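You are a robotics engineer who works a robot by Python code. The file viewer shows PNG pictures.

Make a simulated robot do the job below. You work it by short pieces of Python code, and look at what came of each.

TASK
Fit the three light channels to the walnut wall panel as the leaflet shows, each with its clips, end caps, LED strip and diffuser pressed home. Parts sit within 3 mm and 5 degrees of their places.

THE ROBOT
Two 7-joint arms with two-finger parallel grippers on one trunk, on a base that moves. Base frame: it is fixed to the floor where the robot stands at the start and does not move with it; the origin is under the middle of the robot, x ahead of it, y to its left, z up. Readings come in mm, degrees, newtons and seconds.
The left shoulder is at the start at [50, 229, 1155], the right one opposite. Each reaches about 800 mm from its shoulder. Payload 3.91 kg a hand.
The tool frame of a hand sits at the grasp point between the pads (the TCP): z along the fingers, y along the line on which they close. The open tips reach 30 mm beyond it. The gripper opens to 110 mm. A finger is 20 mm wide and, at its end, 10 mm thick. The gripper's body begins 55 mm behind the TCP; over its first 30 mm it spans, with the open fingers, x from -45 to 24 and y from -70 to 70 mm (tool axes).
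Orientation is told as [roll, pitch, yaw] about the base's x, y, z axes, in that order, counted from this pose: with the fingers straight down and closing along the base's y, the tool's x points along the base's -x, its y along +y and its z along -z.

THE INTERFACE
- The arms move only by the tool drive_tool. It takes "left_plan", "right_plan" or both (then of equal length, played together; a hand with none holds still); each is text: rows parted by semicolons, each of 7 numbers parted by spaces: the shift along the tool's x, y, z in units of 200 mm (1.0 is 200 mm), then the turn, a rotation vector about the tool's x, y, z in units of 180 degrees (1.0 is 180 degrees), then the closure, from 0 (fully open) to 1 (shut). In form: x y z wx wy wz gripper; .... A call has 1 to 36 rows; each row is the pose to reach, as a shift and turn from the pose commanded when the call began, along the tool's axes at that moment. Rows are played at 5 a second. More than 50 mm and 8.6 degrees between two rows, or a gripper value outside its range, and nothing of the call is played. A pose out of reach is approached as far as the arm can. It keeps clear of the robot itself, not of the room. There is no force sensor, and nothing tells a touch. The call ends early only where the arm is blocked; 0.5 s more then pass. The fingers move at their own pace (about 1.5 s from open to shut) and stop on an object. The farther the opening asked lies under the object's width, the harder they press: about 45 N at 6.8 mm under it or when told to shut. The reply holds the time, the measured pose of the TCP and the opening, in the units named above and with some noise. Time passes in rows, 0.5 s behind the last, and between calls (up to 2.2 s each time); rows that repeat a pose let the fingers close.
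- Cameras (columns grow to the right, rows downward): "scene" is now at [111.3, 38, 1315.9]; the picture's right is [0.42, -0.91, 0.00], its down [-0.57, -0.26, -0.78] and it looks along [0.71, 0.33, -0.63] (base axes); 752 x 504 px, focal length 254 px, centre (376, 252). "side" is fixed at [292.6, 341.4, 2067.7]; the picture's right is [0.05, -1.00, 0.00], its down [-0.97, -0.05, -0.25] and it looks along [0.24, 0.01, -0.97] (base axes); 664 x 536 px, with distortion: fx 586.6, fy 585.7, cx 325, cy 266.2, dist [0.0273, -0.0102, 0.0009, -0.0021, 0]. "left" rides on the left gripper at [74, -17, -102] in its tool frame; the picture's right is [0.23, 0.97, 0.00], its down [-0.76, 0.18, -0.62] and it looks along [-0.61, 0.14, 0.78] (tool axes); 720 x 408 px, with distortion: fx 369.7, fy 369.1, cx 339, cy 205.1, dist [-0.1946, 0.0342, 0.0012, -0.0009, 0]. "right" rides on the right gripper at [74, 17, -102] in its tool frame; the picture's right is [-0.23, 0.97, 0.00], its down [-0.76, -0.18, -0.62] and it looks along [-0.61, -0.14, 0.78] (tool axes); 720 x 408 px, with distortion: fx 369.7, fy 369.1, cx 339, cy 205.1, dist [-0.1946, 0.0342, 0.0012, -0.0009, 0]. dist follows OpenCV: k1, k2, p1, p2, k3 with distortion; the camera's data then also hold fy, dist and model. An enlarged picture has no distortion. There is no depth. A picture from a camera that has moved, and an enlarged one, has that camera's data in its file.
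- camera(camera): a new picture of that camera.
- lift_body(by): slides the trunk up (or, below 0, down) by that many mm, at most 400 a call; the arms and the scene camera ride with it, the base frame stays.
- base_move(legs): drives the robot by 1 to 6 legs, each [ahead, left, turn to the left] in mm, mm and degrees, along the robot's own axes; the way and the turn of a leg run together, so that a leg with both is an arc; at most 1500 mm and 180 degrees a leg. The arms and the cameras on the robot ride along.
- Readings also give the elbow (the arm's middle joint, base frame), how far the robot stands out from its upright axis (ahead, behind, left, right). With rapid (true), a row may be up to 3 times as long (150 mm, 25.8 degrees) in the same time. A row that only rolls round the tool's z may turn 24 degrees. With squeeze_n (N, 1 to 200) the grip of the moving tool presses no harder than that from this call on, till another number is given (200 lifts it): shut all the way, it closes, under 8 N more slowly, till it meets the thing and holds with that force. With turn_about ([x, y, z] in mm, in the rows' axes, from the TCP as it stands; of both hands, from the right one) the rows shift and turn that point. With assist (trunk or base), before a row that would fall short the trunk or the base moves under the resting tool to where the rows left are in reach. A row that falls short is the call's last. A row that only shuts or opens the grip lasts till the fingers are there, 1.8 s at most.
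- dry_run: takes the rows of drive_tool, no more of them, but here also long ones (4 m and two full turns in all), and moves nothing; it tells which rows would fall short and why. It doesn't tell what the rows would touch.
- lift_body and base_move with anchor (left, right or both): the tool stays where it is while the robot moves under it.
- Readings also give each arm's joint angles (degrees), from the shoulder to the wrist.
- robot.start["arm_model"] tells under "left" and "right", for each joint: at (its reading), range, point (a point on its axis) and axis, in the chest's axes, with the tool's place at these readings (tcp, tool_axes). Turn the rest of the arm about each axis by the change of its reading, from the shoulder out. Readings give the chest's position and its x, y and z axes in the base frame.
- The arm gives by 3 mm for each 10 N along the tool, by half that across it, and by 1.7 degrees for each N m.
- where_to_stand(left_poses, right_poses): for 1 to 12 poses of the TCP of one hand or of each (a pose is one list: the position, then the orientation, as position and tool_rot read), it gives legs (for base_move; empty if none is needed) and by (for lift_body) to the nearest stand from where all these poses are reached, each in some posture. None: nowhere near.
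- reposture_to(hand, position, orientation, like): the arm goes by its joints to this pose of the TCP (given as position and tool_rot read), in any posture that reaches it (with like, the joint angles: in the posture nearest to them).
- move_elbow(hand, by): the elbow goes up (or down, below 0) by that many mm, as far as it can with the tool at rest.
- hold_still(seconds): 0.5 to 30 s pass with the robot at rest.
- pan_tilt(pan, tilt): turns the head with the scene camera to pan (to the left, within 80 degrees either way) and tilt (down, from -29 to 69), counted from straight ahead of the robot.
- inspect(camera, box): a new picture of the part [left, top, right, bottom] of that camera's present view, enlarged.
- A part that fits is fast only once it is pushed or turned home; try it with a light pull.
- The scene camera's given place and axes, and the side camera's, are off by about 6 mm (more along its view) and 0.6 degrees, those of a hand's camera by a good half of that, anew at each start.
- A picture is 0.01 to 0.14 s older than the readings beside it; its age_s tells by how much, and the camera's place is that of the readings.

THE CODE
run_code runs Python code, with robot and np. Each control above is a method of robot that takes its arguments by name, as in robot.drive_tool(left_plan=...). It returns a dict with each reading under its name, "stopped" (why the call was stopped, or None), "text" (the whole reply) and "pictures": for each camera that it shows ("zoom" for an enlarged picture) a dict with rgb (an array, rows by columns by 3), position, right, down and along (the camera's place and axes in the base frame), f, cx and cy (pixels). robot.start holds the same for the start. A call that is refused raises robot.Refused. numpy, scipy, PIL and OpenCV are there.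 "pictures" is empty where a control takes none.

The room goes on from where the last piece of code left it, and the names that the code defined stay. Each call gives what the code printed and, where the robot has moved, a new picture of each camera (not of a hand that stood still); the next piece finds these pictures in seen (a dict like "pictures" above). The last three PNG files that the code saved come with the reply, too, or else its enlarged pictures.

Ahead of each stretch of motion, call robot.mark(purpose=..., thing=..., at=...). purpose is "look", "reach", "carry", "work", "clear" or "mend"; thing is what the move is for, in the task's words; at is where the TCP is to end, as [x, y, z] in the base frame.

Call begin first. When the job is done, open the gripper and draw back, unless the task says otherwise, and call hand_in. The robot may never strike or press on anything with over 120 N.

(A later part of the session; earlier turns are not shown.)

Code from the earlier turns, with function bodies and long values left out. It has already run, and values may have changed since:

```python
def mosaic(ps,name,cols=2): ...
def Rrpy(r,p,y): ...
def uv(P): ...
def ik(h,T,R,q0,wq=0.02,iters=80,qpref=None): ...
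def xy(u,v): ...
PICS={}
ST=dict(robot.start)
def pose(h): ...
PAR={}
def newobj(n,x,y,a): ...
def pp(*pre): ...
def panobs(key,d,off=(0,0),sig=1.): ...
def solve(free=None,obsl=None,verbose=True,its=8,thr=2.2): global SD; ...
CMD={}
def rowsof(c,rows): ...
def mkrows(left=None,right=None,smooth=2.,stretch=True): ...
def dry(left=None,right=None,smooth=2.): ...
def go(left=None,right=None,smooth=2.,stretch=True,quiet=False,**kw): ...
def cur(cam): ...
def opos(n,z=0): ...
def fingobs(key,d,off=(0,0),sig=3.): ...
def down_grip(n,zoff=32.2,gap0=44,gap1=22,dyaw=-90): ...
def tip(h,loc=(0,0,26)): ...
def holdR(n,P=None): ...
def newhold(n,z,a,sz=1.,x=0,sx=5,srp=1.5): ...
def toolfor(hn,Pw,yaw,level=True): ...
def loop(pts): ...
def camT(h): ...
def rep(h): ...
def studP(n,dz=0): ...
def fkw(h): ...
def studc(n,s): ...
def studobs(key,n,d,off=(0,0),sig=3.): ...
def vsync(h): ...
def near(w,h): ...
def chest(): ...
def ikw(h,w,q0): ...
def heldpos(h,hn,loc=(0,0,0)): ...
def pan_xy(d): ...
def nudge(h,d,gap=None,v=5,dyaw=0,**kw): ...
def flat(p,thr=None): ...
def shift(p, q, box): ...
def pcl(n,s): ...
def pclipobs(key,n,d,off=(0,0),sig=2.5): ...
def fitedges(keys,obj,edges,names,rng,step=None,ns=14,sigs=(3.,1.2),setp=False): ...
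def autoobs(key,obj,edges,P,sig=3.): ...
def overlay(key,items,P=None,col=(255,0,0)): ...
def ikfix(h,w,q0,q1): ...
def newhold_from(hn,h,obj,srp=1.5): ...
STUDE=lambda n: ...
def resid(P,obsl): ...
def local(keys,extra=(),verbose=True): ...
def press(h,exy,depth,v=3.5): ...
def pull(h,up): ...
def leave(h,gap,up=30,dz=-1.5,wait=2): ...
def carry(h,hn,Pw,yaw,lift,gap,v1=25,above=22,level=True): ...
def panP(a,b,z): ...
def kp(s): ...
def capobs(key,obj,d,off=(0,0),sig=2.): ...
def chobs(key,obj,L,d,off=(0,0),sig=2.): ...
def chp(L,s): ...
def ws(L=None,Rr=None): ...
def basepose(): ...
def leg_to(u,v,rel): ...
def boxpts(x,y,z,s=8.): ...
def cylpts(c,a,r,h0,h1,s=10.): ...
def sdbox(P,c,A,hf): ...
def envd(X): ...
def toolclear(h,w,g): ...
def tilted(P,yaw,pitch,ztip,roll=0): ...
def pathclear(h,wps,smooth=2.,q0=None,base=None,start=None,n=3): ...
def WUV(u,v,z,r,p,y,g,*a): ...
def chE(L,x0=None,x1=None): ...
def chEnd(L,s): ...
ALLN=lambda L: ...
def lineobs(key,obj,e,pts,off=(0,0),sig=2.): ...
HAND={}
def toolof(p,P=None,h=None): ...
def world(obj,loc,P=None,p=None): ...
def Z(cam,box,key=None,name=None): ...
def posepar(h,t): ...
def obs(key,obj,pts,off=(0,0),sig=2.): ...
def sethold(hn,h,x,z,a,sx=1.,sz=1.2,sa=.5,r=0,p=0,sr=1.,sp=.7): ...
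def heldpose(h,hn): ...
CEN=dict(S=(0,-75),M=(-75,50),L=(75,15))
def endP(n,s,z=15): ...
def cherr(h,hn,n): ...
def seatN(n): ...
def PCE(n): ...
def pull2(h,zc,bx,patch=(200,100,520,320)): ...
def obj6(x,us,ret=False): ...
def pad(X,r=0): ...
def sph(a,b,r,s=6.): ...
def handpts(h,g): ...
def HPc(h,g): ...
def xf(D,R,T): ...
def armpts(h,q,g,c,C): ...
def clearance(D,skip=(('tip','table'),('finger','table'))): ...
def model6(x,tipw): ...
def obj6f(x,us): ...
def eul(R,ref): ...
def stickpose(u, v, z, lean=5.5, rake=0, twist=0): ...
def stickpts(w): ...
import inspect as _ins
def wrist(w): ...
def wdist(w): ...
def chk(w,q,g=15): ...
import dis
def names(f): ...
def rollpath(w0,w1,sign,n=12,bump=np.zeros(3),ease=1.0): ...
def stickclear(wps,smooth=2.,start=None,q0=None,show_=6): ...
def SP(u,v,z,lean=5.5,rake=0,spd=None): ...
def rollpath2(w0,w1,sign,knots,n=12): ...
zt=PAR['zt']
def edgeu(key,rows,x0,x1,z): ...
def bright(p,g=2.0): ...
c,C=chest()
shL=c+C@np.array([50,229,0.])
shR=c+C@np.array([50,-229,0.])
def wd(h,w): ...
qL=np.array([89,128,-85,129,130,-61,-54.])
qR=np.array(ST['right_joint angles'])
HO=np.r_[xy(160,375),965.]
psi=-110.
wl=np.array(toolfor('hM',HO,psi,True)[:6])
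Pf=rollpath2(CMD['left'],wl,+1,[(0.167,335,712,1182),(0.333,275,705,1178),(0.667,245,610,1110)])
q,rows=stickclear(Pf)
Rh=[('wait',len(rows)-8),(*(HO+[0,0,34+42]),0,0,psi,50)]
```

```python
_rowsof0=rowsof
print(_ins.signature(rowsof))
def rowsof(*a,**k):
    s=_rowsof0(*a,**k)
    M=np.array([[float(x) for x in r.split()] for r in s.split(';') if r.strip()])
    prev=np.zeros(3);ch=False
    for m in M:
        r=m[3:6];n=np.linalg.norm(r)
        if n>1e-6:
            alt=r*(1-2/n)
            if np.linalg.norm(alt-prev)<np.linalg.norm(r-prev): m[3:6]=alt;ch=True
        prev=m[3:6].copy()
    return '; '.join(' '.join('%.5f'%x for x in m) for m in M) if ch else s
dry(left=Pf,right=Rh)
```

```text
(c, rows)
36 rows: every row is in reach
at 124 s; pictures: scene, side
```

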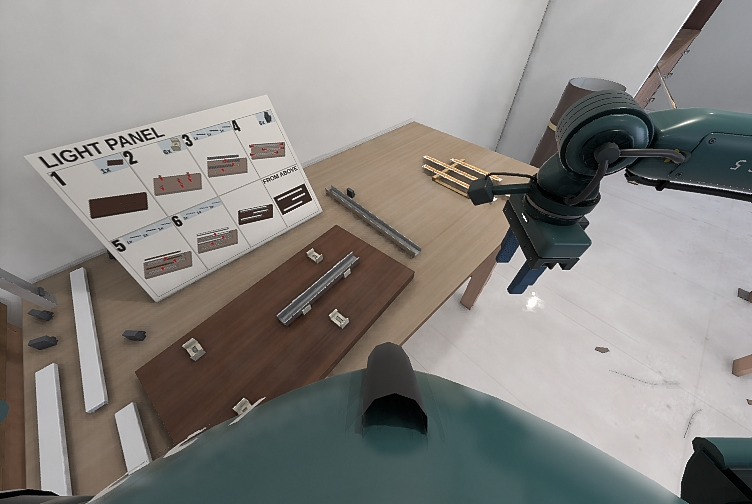

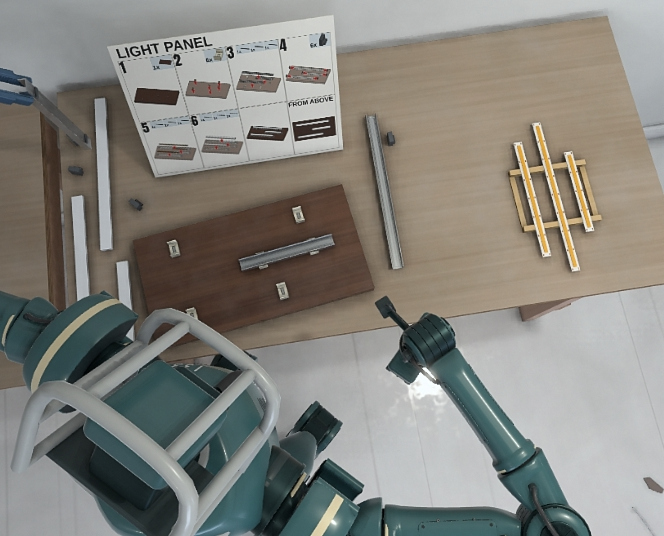

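```python
from scipy.spatial import cKDTree
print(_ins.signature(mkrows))
def mutual(left,right,smooth=2.0,stretch=True,extraL=None,extraR=None,verbose=True):
    rows=mkrows(left,right,smooth,stretch);c,C=chest()
    n=len(next(iter(rows.values())));q={h:np.array(ST[h+'_joint angles'],float) for h in('left','right')};out=[]
    for i in range(n):
        X={}
        for h,ex in(('left',extraL),('right',extraR)):
            w=rows[h][i] if h in rows else CMD[h]
            q[h],e,m,el=ik(h,C.T@(w[:3]-c),C.T@Rrpy(*w[3:6]),q[h],iters=15)
            D=armpts(h,q[h],w[6],c,C);X[h]=np.vstack([v[:,:3] for v in D.values()]+([ex(w)[:,:3]] if ex else []))
        out.append(cKDTree(X['left']).query(X['right'])[0].min())
    if verbose: print('mutual',np.round(out).astype(int))
    return min(out)
Rh=[('wait',28),(*(HO+[-10,-25,34+60]),0,0,psi,50),(*(HO+[0,0,34+42]),0,0,psi,50,20)]
mutual(Pf,Rh,stretch=False,extraL=stickpts)
```

```text
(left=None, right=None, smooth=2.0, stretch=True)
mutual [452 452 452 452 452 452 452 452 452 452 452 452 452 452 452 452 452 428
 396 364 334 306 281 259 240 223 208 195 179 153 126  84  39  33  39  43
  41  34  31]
at 124 s; pictures: none, as the robot has not moved
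```

```python
robot.mark(purpose='carry',thing='middle channel (to the hand-over above the panel)',at=[float(x) for x in wl[:3]])
r=go(left=Pf)
if not r['stopped']:
    robot.mark(purpose='reach',thing='middle channel',at=[float(x) for x in HO+[0,0,34]])
    r=go(right=[(*(HO+[-10,-25,34+55]),0,0,psi,50),(*(HO+[0,0,34+36]),0,0,psi,50,20)])
```

```text
t131.0 left cmd [ 625.86  634.56  995.13   -0.05  -48.14 -109.99] gap 23.1 | meas-cmd [ 0.34 -0.26 -0.43] [-0.05 -0.16  0.09] cam-cmd [ 1.61  1.28 -1.25] [-0.4  -0.1   0.43] q [126, 106, -129, 128, 121, -65, -61]
t133.7 right cmd [ 579.22  506.53 1035.      0.      0.   -110.  ] gap 49.7 | meas-cmd [ 1.98 -2.03 -2.3 ] [-0.2 -0.2 -0.3] cam-cmd [-0.08 -1.01 -3.38] [-0.18 -0.06 -0.31] q [103, -11, -91, 84, -77, 88, -8]
at 134 s; pictures: scene, right, left, side
```

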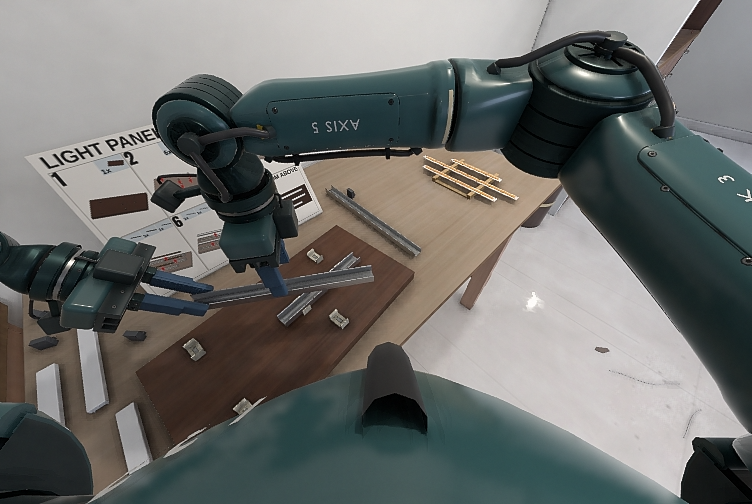

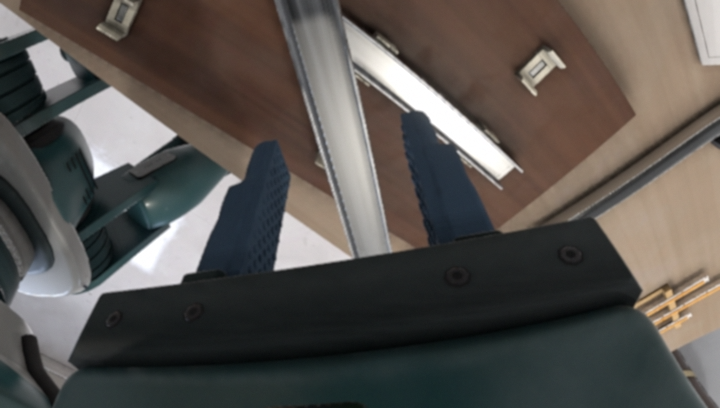

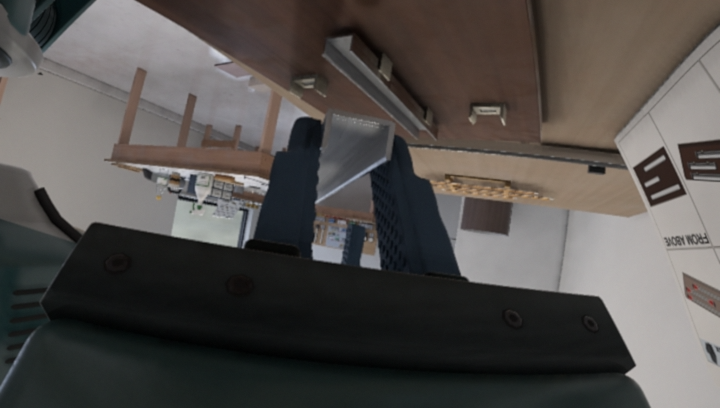

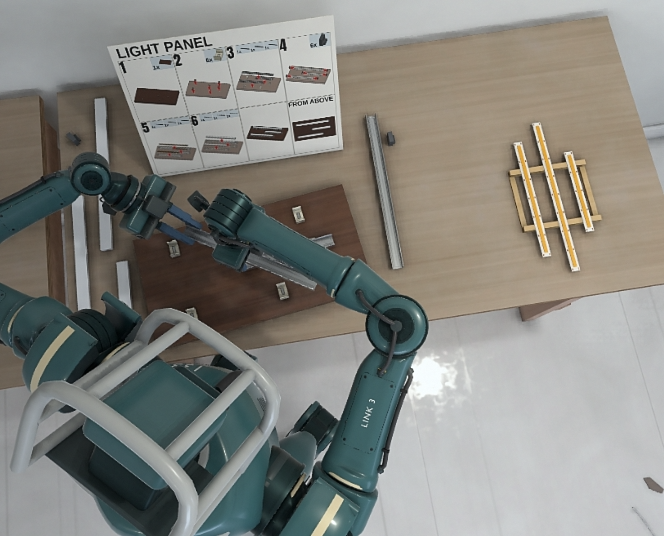

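```python
print(ST['left_elbow'],uv(ST['left_elbow']),ST['chest position'])
a=Z('right',[230,0,440,120],'ho1');b=Z('right',[250,140,460,260],'ho2');c_=Z('scene',[180,250,300,330],'ho3');d=Z('scene',[320,240,400,300],'ho4')
E2=chE('LM')+chEnd('LM','')+chEnd('LM','-')
mosaic([overlay(k,[('hM',E2)]) for k in('ho1','ho2','ho3','ho4')],'a.png',2)
```

```text
[493.5, 1013.6, 1112.9] [181.47 888.65] [213.4, 559.4, 1165.8]
at 134 s; pictures: a.png
```

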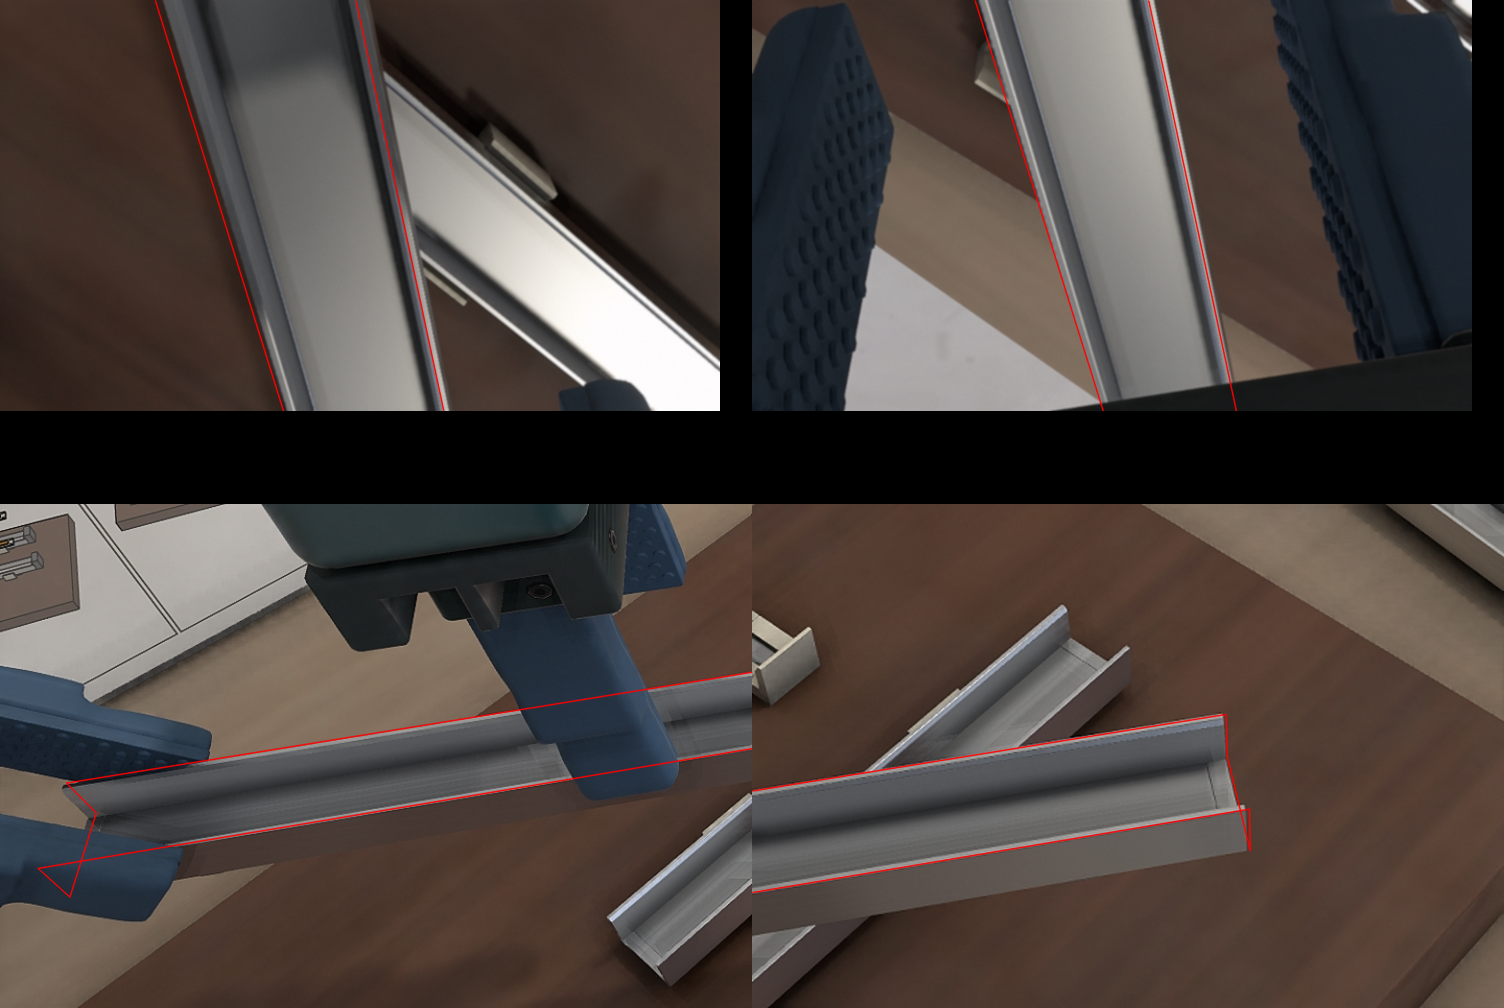

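```python
T,R=pose('right');o=heldpos('left','hM');d=R.T@(o-T);print('channel origin in right tool frame',d,heldpose('left','hM'))
d[1]+=0.7
tgt=CMD['right'].copy();tgt[:3]+=R@(d-np.array([0,0,34.5]));print(tgt-CMD['right'])
r=go(right=[(*tgt[:6],46,14),('wait',1),(*tgt[:6],15),('wait',1)],smooth=0.8)
a=Z('right',[230,0,440,120],'ho5');b=Z('right',[250,100,460,260],'ho6');c_=Z('scene',[180,250,300,330],'ho7');d_=Z('scene',[320,240,400,300],'ho8')
mosaic([overlay(k,[('hM',E2)]) for k in('ho5','ho6','ho7','ho8')],'a.png',2)
```

```text
channel origin in right tool frame [ 1.26 -2.23 67.76] (array([579.24, 506.32, 964.94]), np.float64(-110.0025303309652), np.float64(0.15691825100132137), np.float64(-0.16959490162718488))
[ -1.15   1.65 -33.26   0.     0.     0.     0.  ]
t136.0 right cmd [ 578.07  508.17 1001.74    0.      0.   -110.  ] gap 22.9 | meas-cmd [1.83 0.93 0.86] [ 0.  -0.2 -0.3] cam-cmd [-0.89  0.31 -2.18] [ 0.18 -0.09 -0.52] q [100, -11, -94, 85, -80, 85, -6]
at 136 s; pictures: scene, right, side, a.png
```

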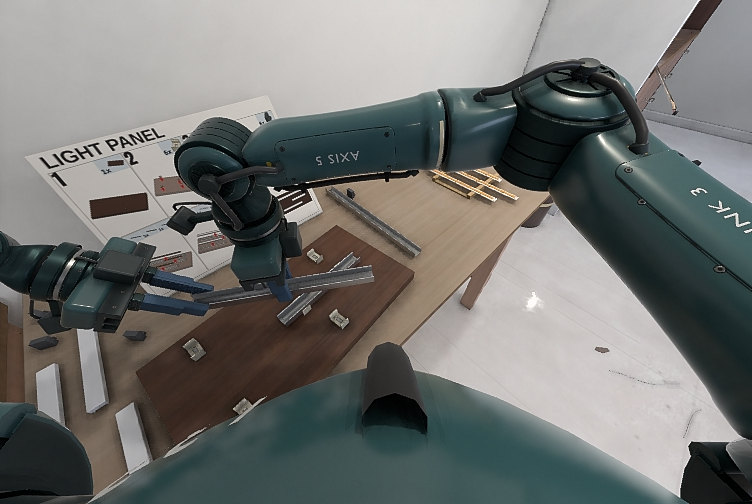

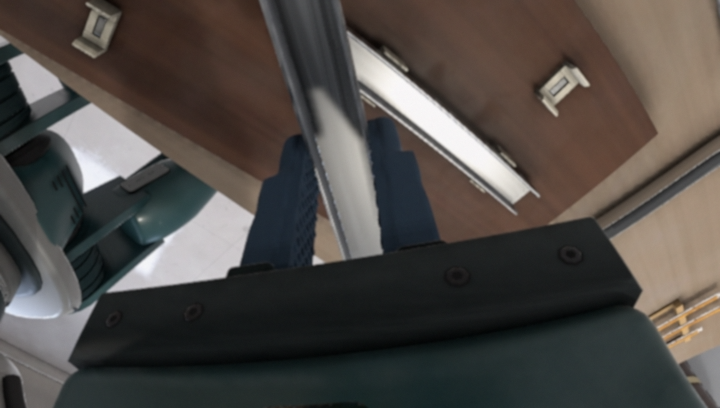

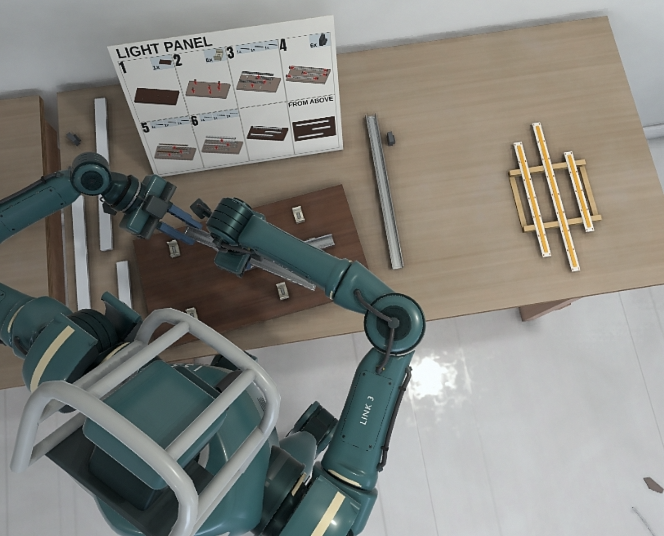

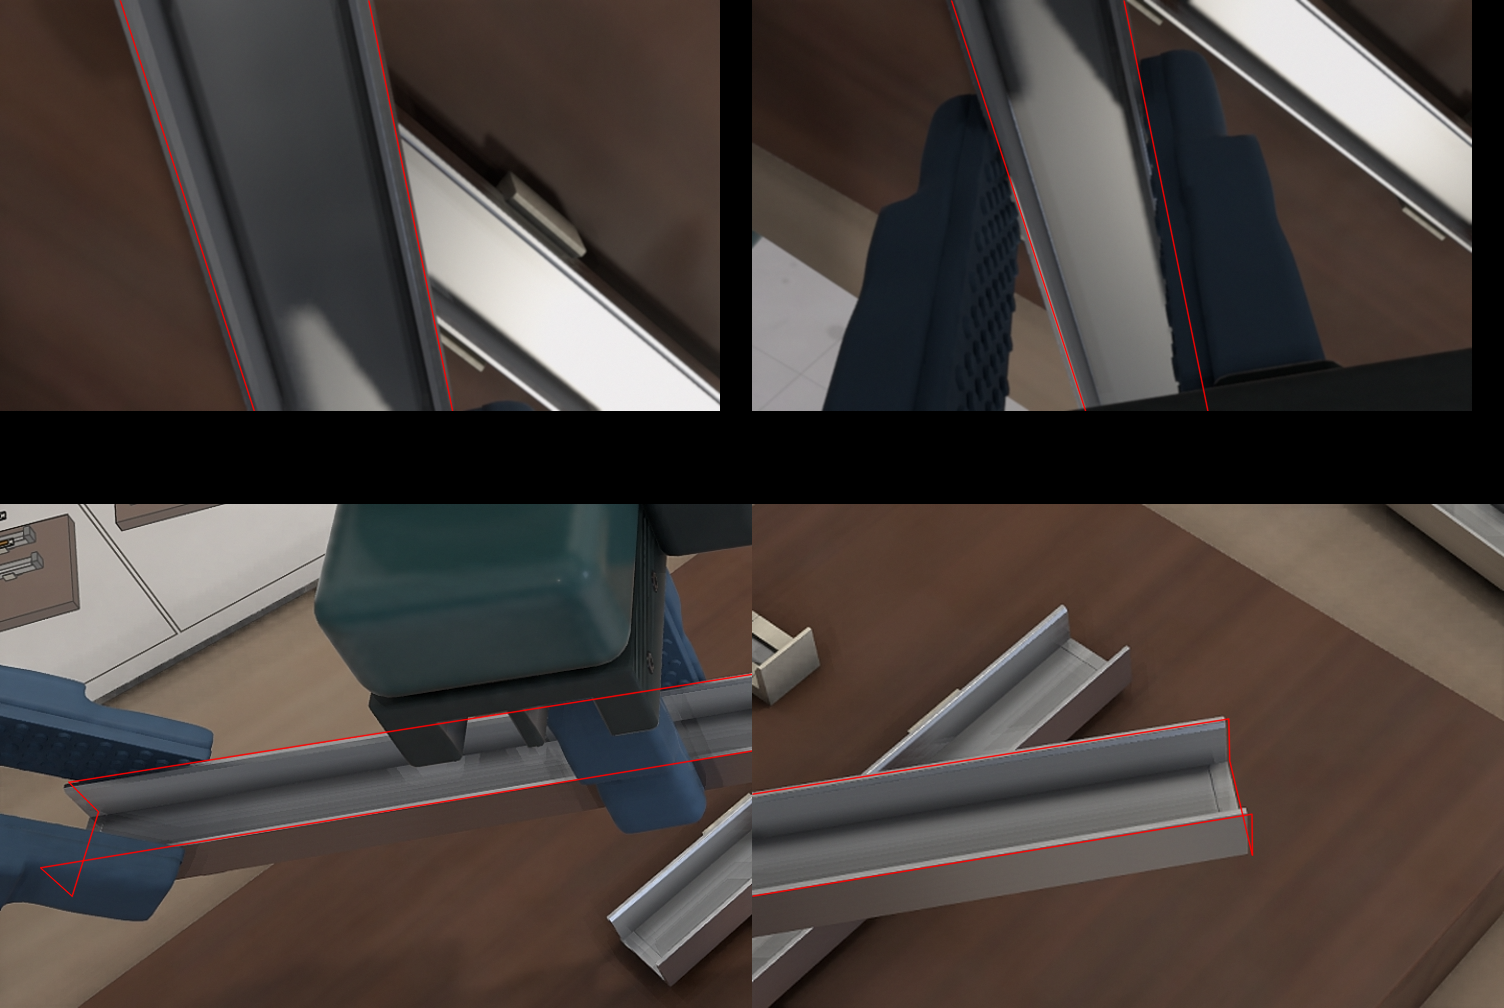

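```python
T,R=pose('right');o=heldpos('left','hM');d=R.T@(o-T);print(d)
sethold('hN','right',-0.0,-34.0,0,sx=2.0,sz=1.5,sa=0.6)
def capgrasp(k,flip=False,back=11.0,ztip=3.0,pitch=0,roll=0):
    a=PAR[k+'.a'];P=opos(k,0)-back*np.array([np.cos(np.radians(a)),np.sin(np.radians(a)),0])
    return tilted(P,a-180 if flip else a,pitch,PAR['zt']+ztip,roll)
g1=capgrasp('k1');print(g1)
cl=CMD['left'].copy();zl=Rrpy(*cl[3:6])[:,2]
L1=[(*cl[:6],42),('wait',1),(*(cl[:3]-45*zl),*cl[3:6],44,25),(*(cl[:3]-100*zl+[10,0,0]),0,-42,-105,46),WUV(440,690,1010,0,-15,-65,46),(*(g1[:3]+[0,0,42]),*g1[3:6],46)]
wM=near(toolfor('hN',panP(*CEN['M'],0)+[0,0,24],PAR['pan.a']-90,True),'right');print(wM)
R1=[('wait',8),(*(np.array(wM[:3])+[0,0,35]),*wM[3:6],15,30),(*wM[:6],15,14)]
mutual(L1,R1,stretch=False,extraR=lambda w:boxpts((-140,140),(-12,12),(17,35),5)@Rrpy(*w[3:6]).T+w[:3])
pathclear('left',L1);dry(left=L1,right=R1)
```

```text
[-2.9   0.2  38.11]
[854.8  940.85 882.33   0.     0.   -43.11]
[505.16 536.24 931.49   0.     0.   -70.85]
mutual [  1   6   8  24  57  82 103 129 159 196 223 206 182 165 162 169 175 177]
rows 16 ikerr 0.0 q [ 58.  90. -68.  69.  93. -81. -32.] [((83.5, 9), ('tip', 'board')), ((94.8, 9), ('finger', 'board')), ((101.5, 15), ('body', 'wall'))]
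18 rows: every row is in reach
at 136 s; pictures: scene, side
```

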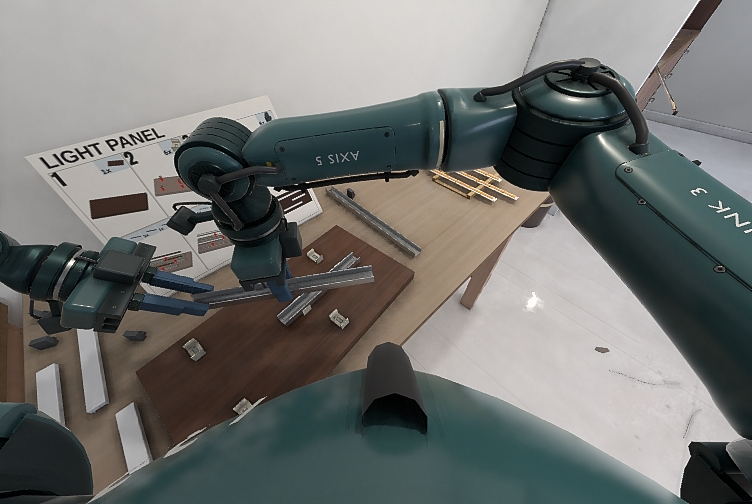

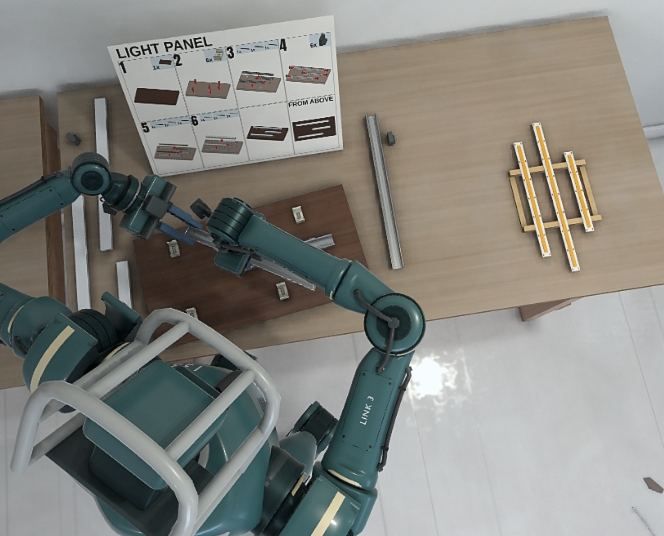

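```python
print({k:round(PAR[k],1) for k in ('A','B','H','PT')})
sethold('hN','right',-1.0,-34.7,0,sx=2.0,sz=1.5,sa=0.6)
wM=near(toolfor('hN',panP(*CEN['M'],0)+[0,0,PAR['H']+5],PAR['pan.a']-90,True),'right')
L1[1]=('wait',3)
R1=[('wait',9),(*(np.array(wM[:3])+[0,0,35]),*wM[3:6],15,30),(*wM[:6],15,14)]
robot.mark(purpose='carry',thing='middle channel',at=[float(x) for x in wM[:3]])
r=go(left=L1,right=R1,stretch=False)
```

```text
{'A': np.float64(15.4), 'B': np.float64(8.9), 'H': np.float64(14.7), 'PT': np.float64(24.2)}
t140.6 left cmd [854.8  940.85 924.33   0.     0.   -43.11] gap 44.7 | meas-cmd [ 2.6  -0.05 -1.63] [-0.2  -0.4  -0.09] cam-cmd [ 4.04 -1.25 -1.58] [-0.06 -0.36  0.15] q [105, 90, -115, 69, 94, -81, -32]
t140.6 right cmd [505.49 535.3  927.88   0.     0.   -70.85] gap 22.9 | meas-cmd [ 0.31  0.5  -0.08] [ 0.2  -0.1  -0.15] cam-cmd [-0.49  0.65 -3.4 ] [ 0.1  -0.17 -0.29] q [94, -12, -100, 100, -88, 78, -30]
at 141 s; pictures: scene, right, left, side
```

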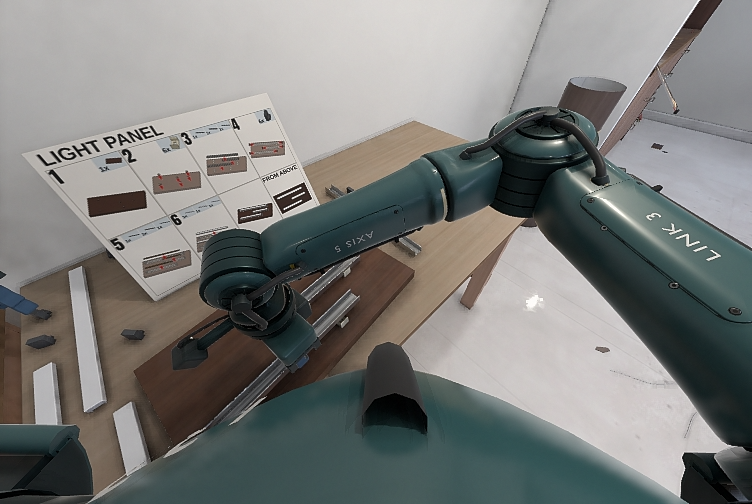

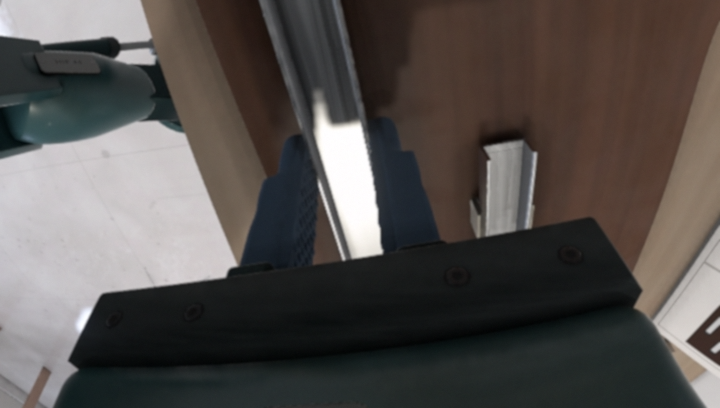

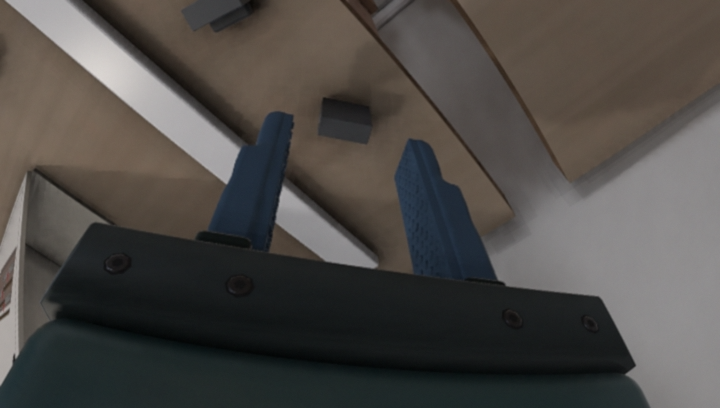

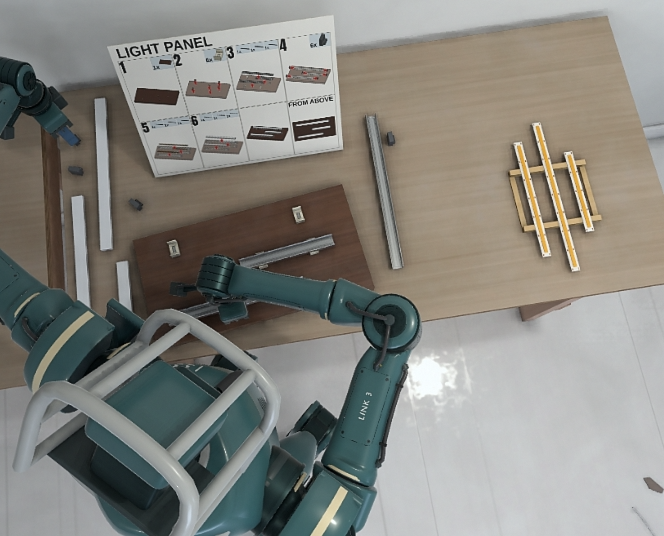

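```python
a=Z('right',[230,0,440,120],'pm1');b=Z('right',[420,120,620,240],'pm2');c_=Z('scene',[305,275,385,335],'pm3');d_=Z('scene',[190,380,270,440],'pm4');e_=Z('right',[130,0,330,200],'pm5');f_=Z('side',[150,280,240,340],'pm6')
print([k for k in PAR if k.startswith('fS') or k.startswith('c') and k.endswith('.x')]);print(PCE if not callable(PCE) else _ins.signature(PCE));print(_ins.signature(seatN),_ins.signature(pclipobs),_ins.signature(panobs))
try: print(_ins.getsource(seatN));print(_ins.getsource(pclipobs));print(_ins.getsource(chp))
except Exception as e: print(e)
ES=chE('LS')+chEnd('LS','')+chEnd('LS','-')
mosaic([overlay(k,[('hN',E2),('fS',ES)]) for k in('pm1','pm2','pm3','pm4','pm5','pm6')],'a.png',2)
```

```text
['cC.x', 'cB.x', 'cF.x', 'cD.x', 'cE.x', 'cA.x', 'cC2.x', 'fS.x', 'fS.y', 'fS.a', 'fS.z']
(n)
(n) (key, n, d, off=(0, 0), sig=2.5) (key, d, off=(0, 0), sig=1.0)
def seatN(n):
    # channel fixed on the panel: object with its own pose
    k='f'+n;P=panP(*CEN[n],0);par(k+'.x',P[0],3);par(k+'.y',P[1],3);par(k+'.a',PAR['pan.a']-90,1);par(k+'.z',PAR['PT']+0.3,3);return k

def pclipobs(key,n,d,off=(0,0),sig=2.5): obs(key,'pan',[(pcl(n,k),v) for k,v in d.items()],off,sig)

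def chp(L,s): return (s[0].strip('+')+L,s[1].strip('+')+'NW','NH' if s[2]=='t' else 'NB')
at 141 s; pictures: a.png
```

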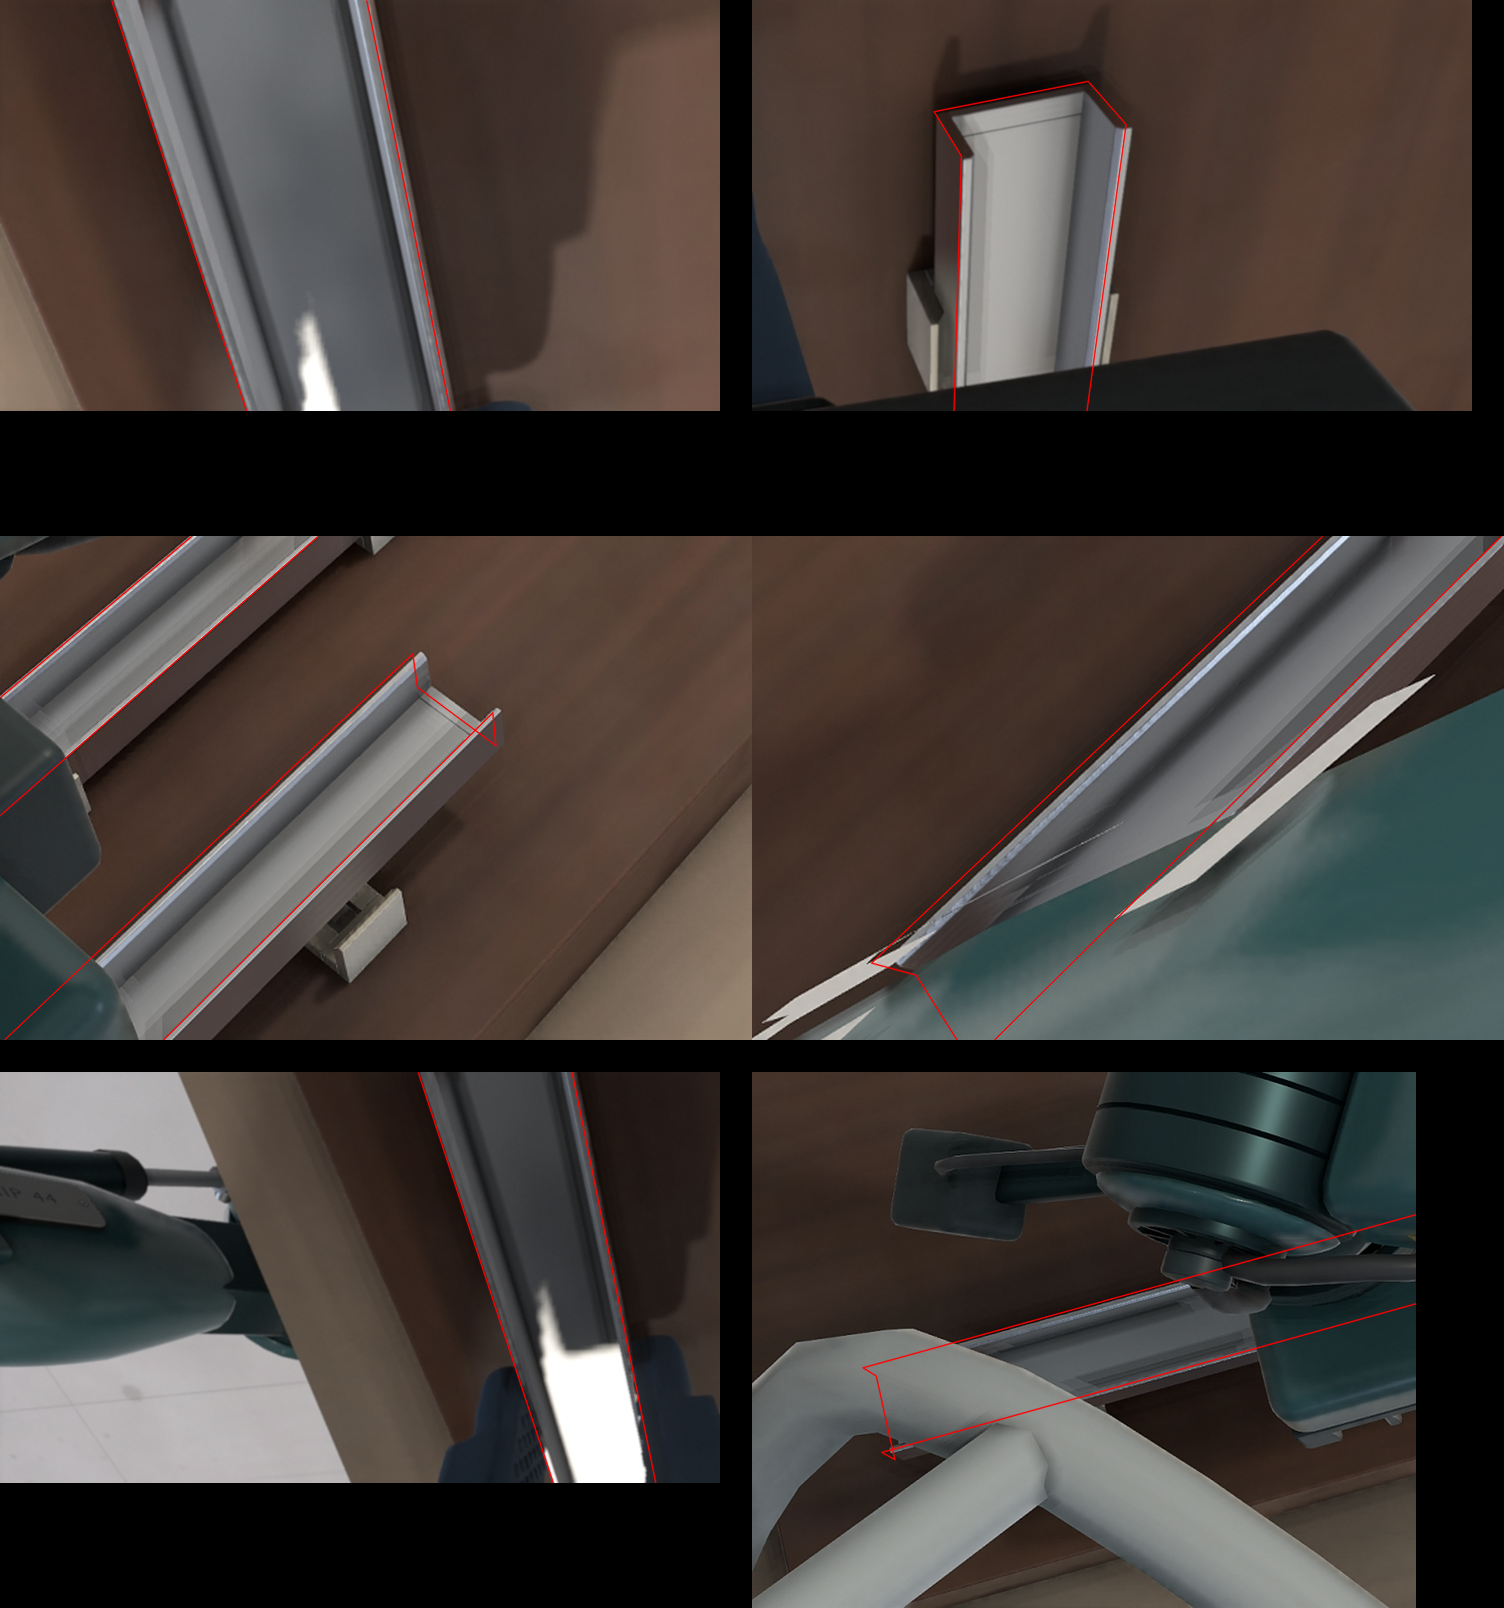

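```python
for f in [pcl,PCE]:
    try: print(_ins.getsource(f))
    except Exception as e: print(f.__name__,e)
print(PCE('M2'))
a=Z('scene',[335,283,375,310],'pm7');b=Z('scene',[325,308,365,335],'pm8');c_=Z('scene',[192,412,232,439],'pm9');d_=Z('side',[158,305,188,329],'pm10');e_=Z('right',[465,130,565,187],'pm11');f_=Z('scene',[335,245,375,272],'pm12')
mosaic([a,overlay('pm8',[('pan',PCE('M2'))]),c_,d_,bright(e_,1.5),f_],'a.png',2)
```

```text
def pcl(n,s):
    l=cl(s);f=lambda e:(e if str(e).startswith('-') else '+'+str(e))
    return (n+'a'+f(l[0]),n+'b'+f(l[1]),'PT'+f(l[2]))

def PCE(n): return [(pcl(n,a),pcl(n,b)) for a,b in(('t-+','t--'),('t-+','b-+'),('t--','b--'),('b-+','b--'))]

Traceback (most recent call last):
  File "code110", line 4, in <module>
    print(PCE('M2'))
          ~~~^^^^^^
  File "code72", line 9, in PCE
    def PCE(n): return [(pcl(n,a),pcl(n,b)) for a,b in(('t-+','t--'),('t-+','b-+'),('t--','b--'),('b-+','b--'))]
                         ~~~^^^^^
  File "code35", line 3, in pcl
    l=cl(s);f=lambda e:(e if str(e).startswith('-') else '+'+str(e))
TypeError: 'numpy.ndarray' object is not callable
at 141 s; pictures: none, as the robot has not moved
```

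```python
def cl(s): return (s[1].strip('+')+'A',s[2].strip('+')+'B','H' if s[0]=='t' else 0)
import types
def gl(co):
    out={i.argval for i in dis.get_instructions(co) if i.opname=='LOAD_GLOBAL'}
    for k in co.co_consts:
        if hasattr(k,'co_code'): out|=gl(k)
    return out
use={}
for n_,f in list(globals().items()):
    if isinstance(f,types.FunctionType) and f.__globals__ is globals():
        for g in gl(f.__code__):
            if g in globals() and not callable(globals()[g]) and not isinstance(globals()[g],types.ModuleType): use.setdefault(g,[]).append(n_)
print({k:v[:4] for k,v in use.items()})
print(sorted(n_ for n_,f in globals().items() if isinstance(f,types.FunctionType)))
print(PCE('M2'))
a=Z('scene',[335,283,375,310],'pm7');b=Z('scene',[325,308,365,335],'pm8');c_=Z('scene',[192,412,232,439],'pm9');d_=Z('side',[158,305,188,329],'pm10');e_=Z('right',[465,130,565,187],'pm11');f_=Z('scene',[335,245,375,272],'pm12')
mosaic([a,overlay('pm8',[('pan',PCE('M2'))]),c_,d_,bright(e_,1.5),f_],'a.png',2)
```

```text
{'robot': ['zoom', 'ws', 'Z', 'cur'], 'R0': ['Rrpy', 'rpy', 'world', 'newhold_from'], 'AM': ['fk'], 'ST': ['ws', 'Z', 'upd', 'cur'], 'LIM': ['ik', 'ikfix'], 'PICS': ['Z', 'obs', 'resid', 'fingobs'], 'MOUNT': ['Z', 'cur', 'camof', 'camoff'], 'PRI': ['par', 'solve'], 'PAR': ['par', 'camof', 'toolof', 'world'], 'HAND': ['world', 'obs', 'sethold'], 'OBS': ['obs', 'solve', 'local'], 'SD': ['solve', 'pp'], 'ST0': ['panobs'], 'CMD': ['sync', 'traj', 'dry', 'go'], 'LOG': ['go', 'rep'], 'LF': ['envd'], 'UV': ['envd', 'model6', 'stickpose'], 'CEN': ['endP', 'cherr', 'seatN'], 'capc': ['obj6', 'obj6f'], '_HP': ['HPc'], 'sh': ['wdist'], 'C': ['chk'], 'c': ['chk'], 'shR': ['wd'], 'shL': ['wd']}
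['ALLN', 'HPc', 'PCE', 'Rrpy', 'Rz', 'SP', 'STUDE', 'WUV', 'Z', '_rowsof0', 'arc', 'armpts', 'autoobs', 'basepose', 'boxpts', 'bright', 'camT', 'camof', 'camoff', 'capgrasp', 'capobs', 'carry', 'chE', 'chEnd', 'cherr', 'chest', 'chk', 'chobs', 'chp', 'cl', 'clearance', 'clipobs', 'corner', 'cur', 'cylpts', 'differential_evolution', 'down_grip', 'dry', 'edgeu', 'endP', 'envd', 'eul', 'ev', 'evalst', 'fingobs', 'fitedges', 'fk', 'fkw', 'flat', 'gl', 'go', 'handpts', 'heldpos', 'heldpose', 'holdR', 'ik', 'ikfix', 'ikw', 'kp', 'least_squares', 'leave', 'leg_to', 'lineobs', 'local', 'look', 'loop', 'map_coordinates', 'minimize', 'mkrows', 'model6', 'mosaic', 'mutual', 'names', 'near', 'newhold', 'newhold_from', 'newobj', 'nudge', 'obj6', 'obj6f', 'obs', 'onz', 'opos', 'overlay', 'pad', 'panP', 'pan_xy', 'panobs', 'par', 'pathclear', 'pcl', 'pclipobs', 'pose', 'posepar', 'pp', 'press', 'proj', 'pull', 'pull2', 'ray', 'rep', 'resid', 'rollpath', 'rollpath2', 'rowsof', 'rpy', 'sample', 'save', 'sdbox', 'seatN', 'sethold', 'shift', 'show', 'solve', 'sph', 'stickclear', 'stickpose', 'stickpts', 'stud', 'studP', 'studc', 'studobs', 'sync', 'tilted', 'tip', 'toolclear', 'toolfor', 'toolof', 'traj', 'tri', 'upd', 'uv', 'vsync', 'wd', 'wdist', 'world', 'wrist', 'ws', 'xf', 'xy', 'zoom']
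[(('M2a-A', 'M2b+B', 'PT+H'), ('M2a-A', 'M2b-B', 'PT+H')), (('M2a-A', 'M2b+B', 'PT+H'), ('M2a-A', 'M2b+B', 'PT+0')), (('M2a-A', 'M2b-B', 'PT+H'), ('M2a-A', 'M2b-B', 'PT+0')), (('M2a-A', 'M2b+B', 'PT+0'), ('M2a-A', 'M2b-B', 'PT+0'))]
at 141 s; pictures: a.png
```

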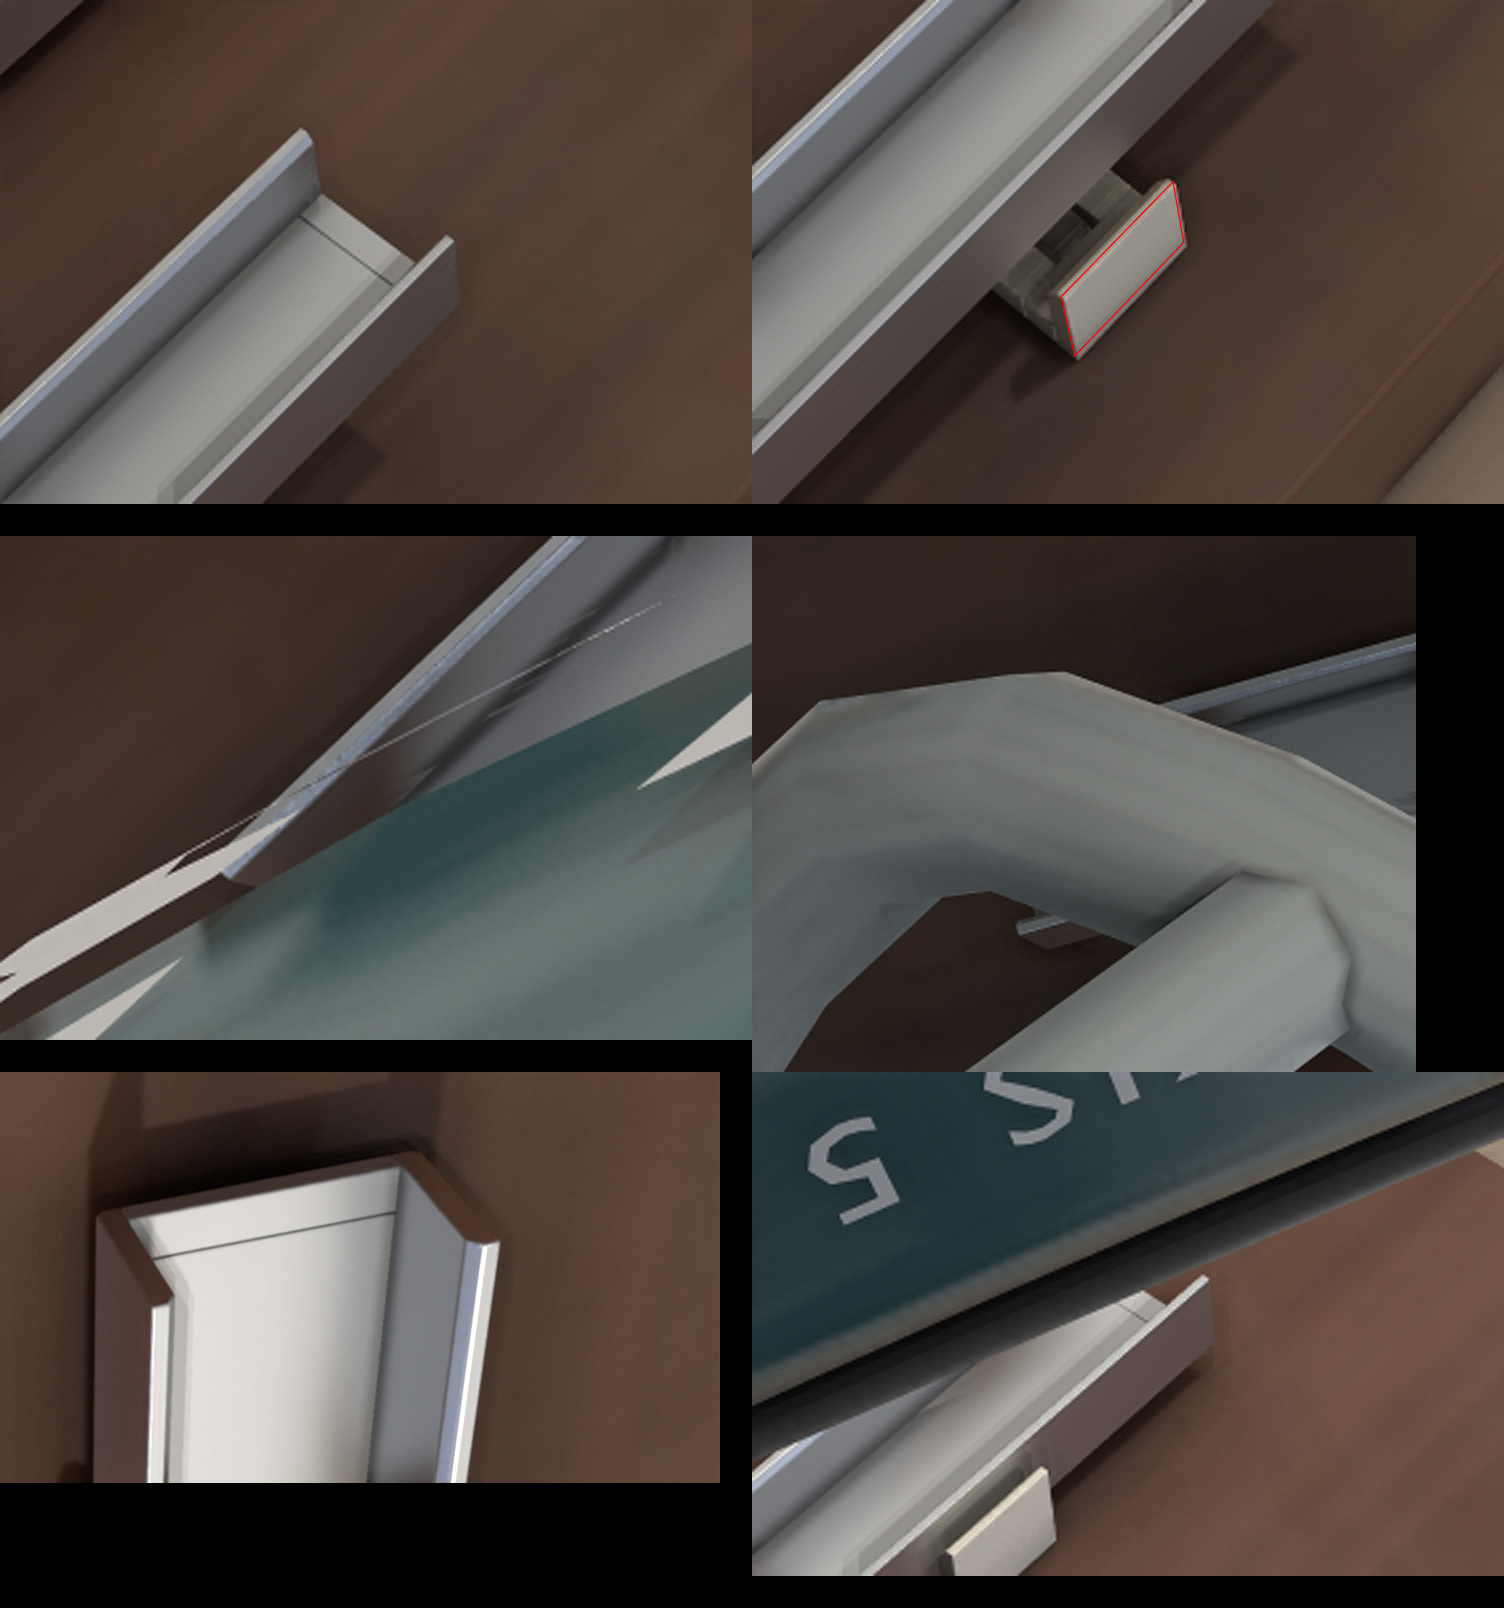

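```python
chobs('pm7','hN','LM',{'++t':(302,128),'+-t':(455,240),'+-b':(460,302)},sig=2.5)
pclipobs('pm8','M2',{'t--':(1174,182),'t-+':(1060,297),'b-+':(1076,360),'b--':(1187,245)},(752,0))
chobs('pm9','hN','LM',{'-+t':(222,873)},(0,536),sig=3.5)
chobs('pm10','hN','LM',{'--t':(1018,934)},(752,536),sig=3.5)
chobs('pm11','fS','LS',{'-+t':(499,1242),'--t':(153,1303),'--b':(96,1214),'-+b':(417,1150)},(0,1072),sig=3)
chobs('pm12','fS','LS',{'+-t':(1209,1279),'+-b':(1214,1344)},(752,1072),sig=2.5)
def edgepts(key,p0,p1,n=6,half=8,pol=0,wid=4):
    # strongest brightness step near the segment p0-p1 (px); pol +1: brighter on the right-hand side of the way p0->p1
    from scipy.ndimage import map_coordinates as mc
    g=PICS[key]['rgb'].astype(float);p0=np.array(p0,float);p1=np.array(p1,float);t=(p1-p0)/np.linalg.norm(p1-p0);nn=np.array([-t[1],t[0]]);out=[]
    for s in np.linspace(0,1,n):
        c0=p0+(p1-p0)*s;ks=np.arange(-half-2,half+2.01,0.5)
        prof=np.mean([[mc(g[...,ch],[c0[1]+ks*nn[1]+j*t[1],c0[0]+ks*nn[0]+j*t[0]],order=1,mode='nearest') for ch in range(3)] for j in np.linspace(-wid,wid,5)],0)
        dd=prof[:,6:]-prof[:,:-6];dd=np.linalg.norm(dd,axis=0) if pol==0 else pol*dd.mean(0)
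        i=int(np.argmax(dd));out.append(c0+nn*ks[i+3])
    return np.array(out)
eL=edgepts('pm1',(117,10),(243,395),half=6);eR=edgepts('pm1',(372,10),(449,395),half=5);print(eL.round(1),eR.round(1))
lineobs('pm1','hN',chE('LM')[1],[tuple(p) for p in eL]);lineobs('pm1','hN',chE('LM')[0],[tuple(p) for p in eR])
solve();pp('hN');e,dy,pit,rol=cherr('right','hN','M')
pp('fS');print(panP(*CEN['S'],0));pp('pan')
```

```text
[[116.5  10.2]
 [141.7  87.2]
 [166.9 164.2]
 [192.1 241.2]
 [217.3 318.2]
 [242.5 395.2]] [[375.4   9.3]
 [386.4  87.2]
 [406.2 163.3]
 [417.7 241.1]
 [437.  317.3]
 [451.9 394.4]]
rms 0.51 it 4
  big r3 hF ('-sa', 'sb', 'tb') [-5.05  1.45]
  big r4d cD ('-A', 'B', 'H') [-2.53 -4.72]
hN.x=0.22(0.61); hN.y=0.12(0.22); hN.z=-34.40(0.68); hN.a=0.01(0.15); hN.r=-0.59(0.66); hN.p=-0.05(0.35)
err a,b,z [-0.32 -1.67 19.05] yaw -0.10 nose-up 0.17 roll -0.39
fS.x=616.49(0.91); fS.y=442.16(0.68); fS.a=-70.66(0.21); fS.z=24.87(1.32)
[617.01 442.81 873.51]
pan.x=592.42(0.22); pan.y=513.66(0.25); pan.a=19.14(0.05)
at 141 s; pictures: none, as the robot has not moved
```

```python
zseatM=CMD['right'][2]-e[2]+0.3
robot.mark(purpose='work',thing='middle channel (press into its clips)',at=[float(x) for x in np.r_[CMD['right'][:2]-e[:2],zseatM]])
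r=press('right',e,e[2]+11)
a=Z('scene',[315,285,375,335],'pm13');b=Z('right',[230,0,440,120],'pm14');c_=Z('right',[420,120,620,240],'pm15');d_=Z('side',[158,300,208,340],'pm16')
k=seatN('M');mosaic([overlay(x,[('fM',E2),('fS',ES)]) for x in('pm13','pm14','pm15','pm16')],'a.png',2)
print(cherr('right','hN','M'))
```

```text
t143.1 right cmd [505.24 536.98 897.83   0.     0.   -70.85] gap 22.9 | meas-cmd [-1.04 -0.78 12.27] [ 0.2   0.3  -0.05] cam-cmd [-1.95 -1.34 11.45] [ 0.1   0.23 -0.12] q [92, -12, -102, 99, -90, 77, -30]
err a,b,z [-0.71  0.18  2.19] yaw -0.03 nose-up -0.25 roll -0.39
(array([-0.73, -0.07,  2.19]), np.float64(-0.025845655748753416), np.float64(-0.2497335572942697), np.float64(-0.3935533022581542))
at 143 s; pictures: scene, right, side, a.png
```

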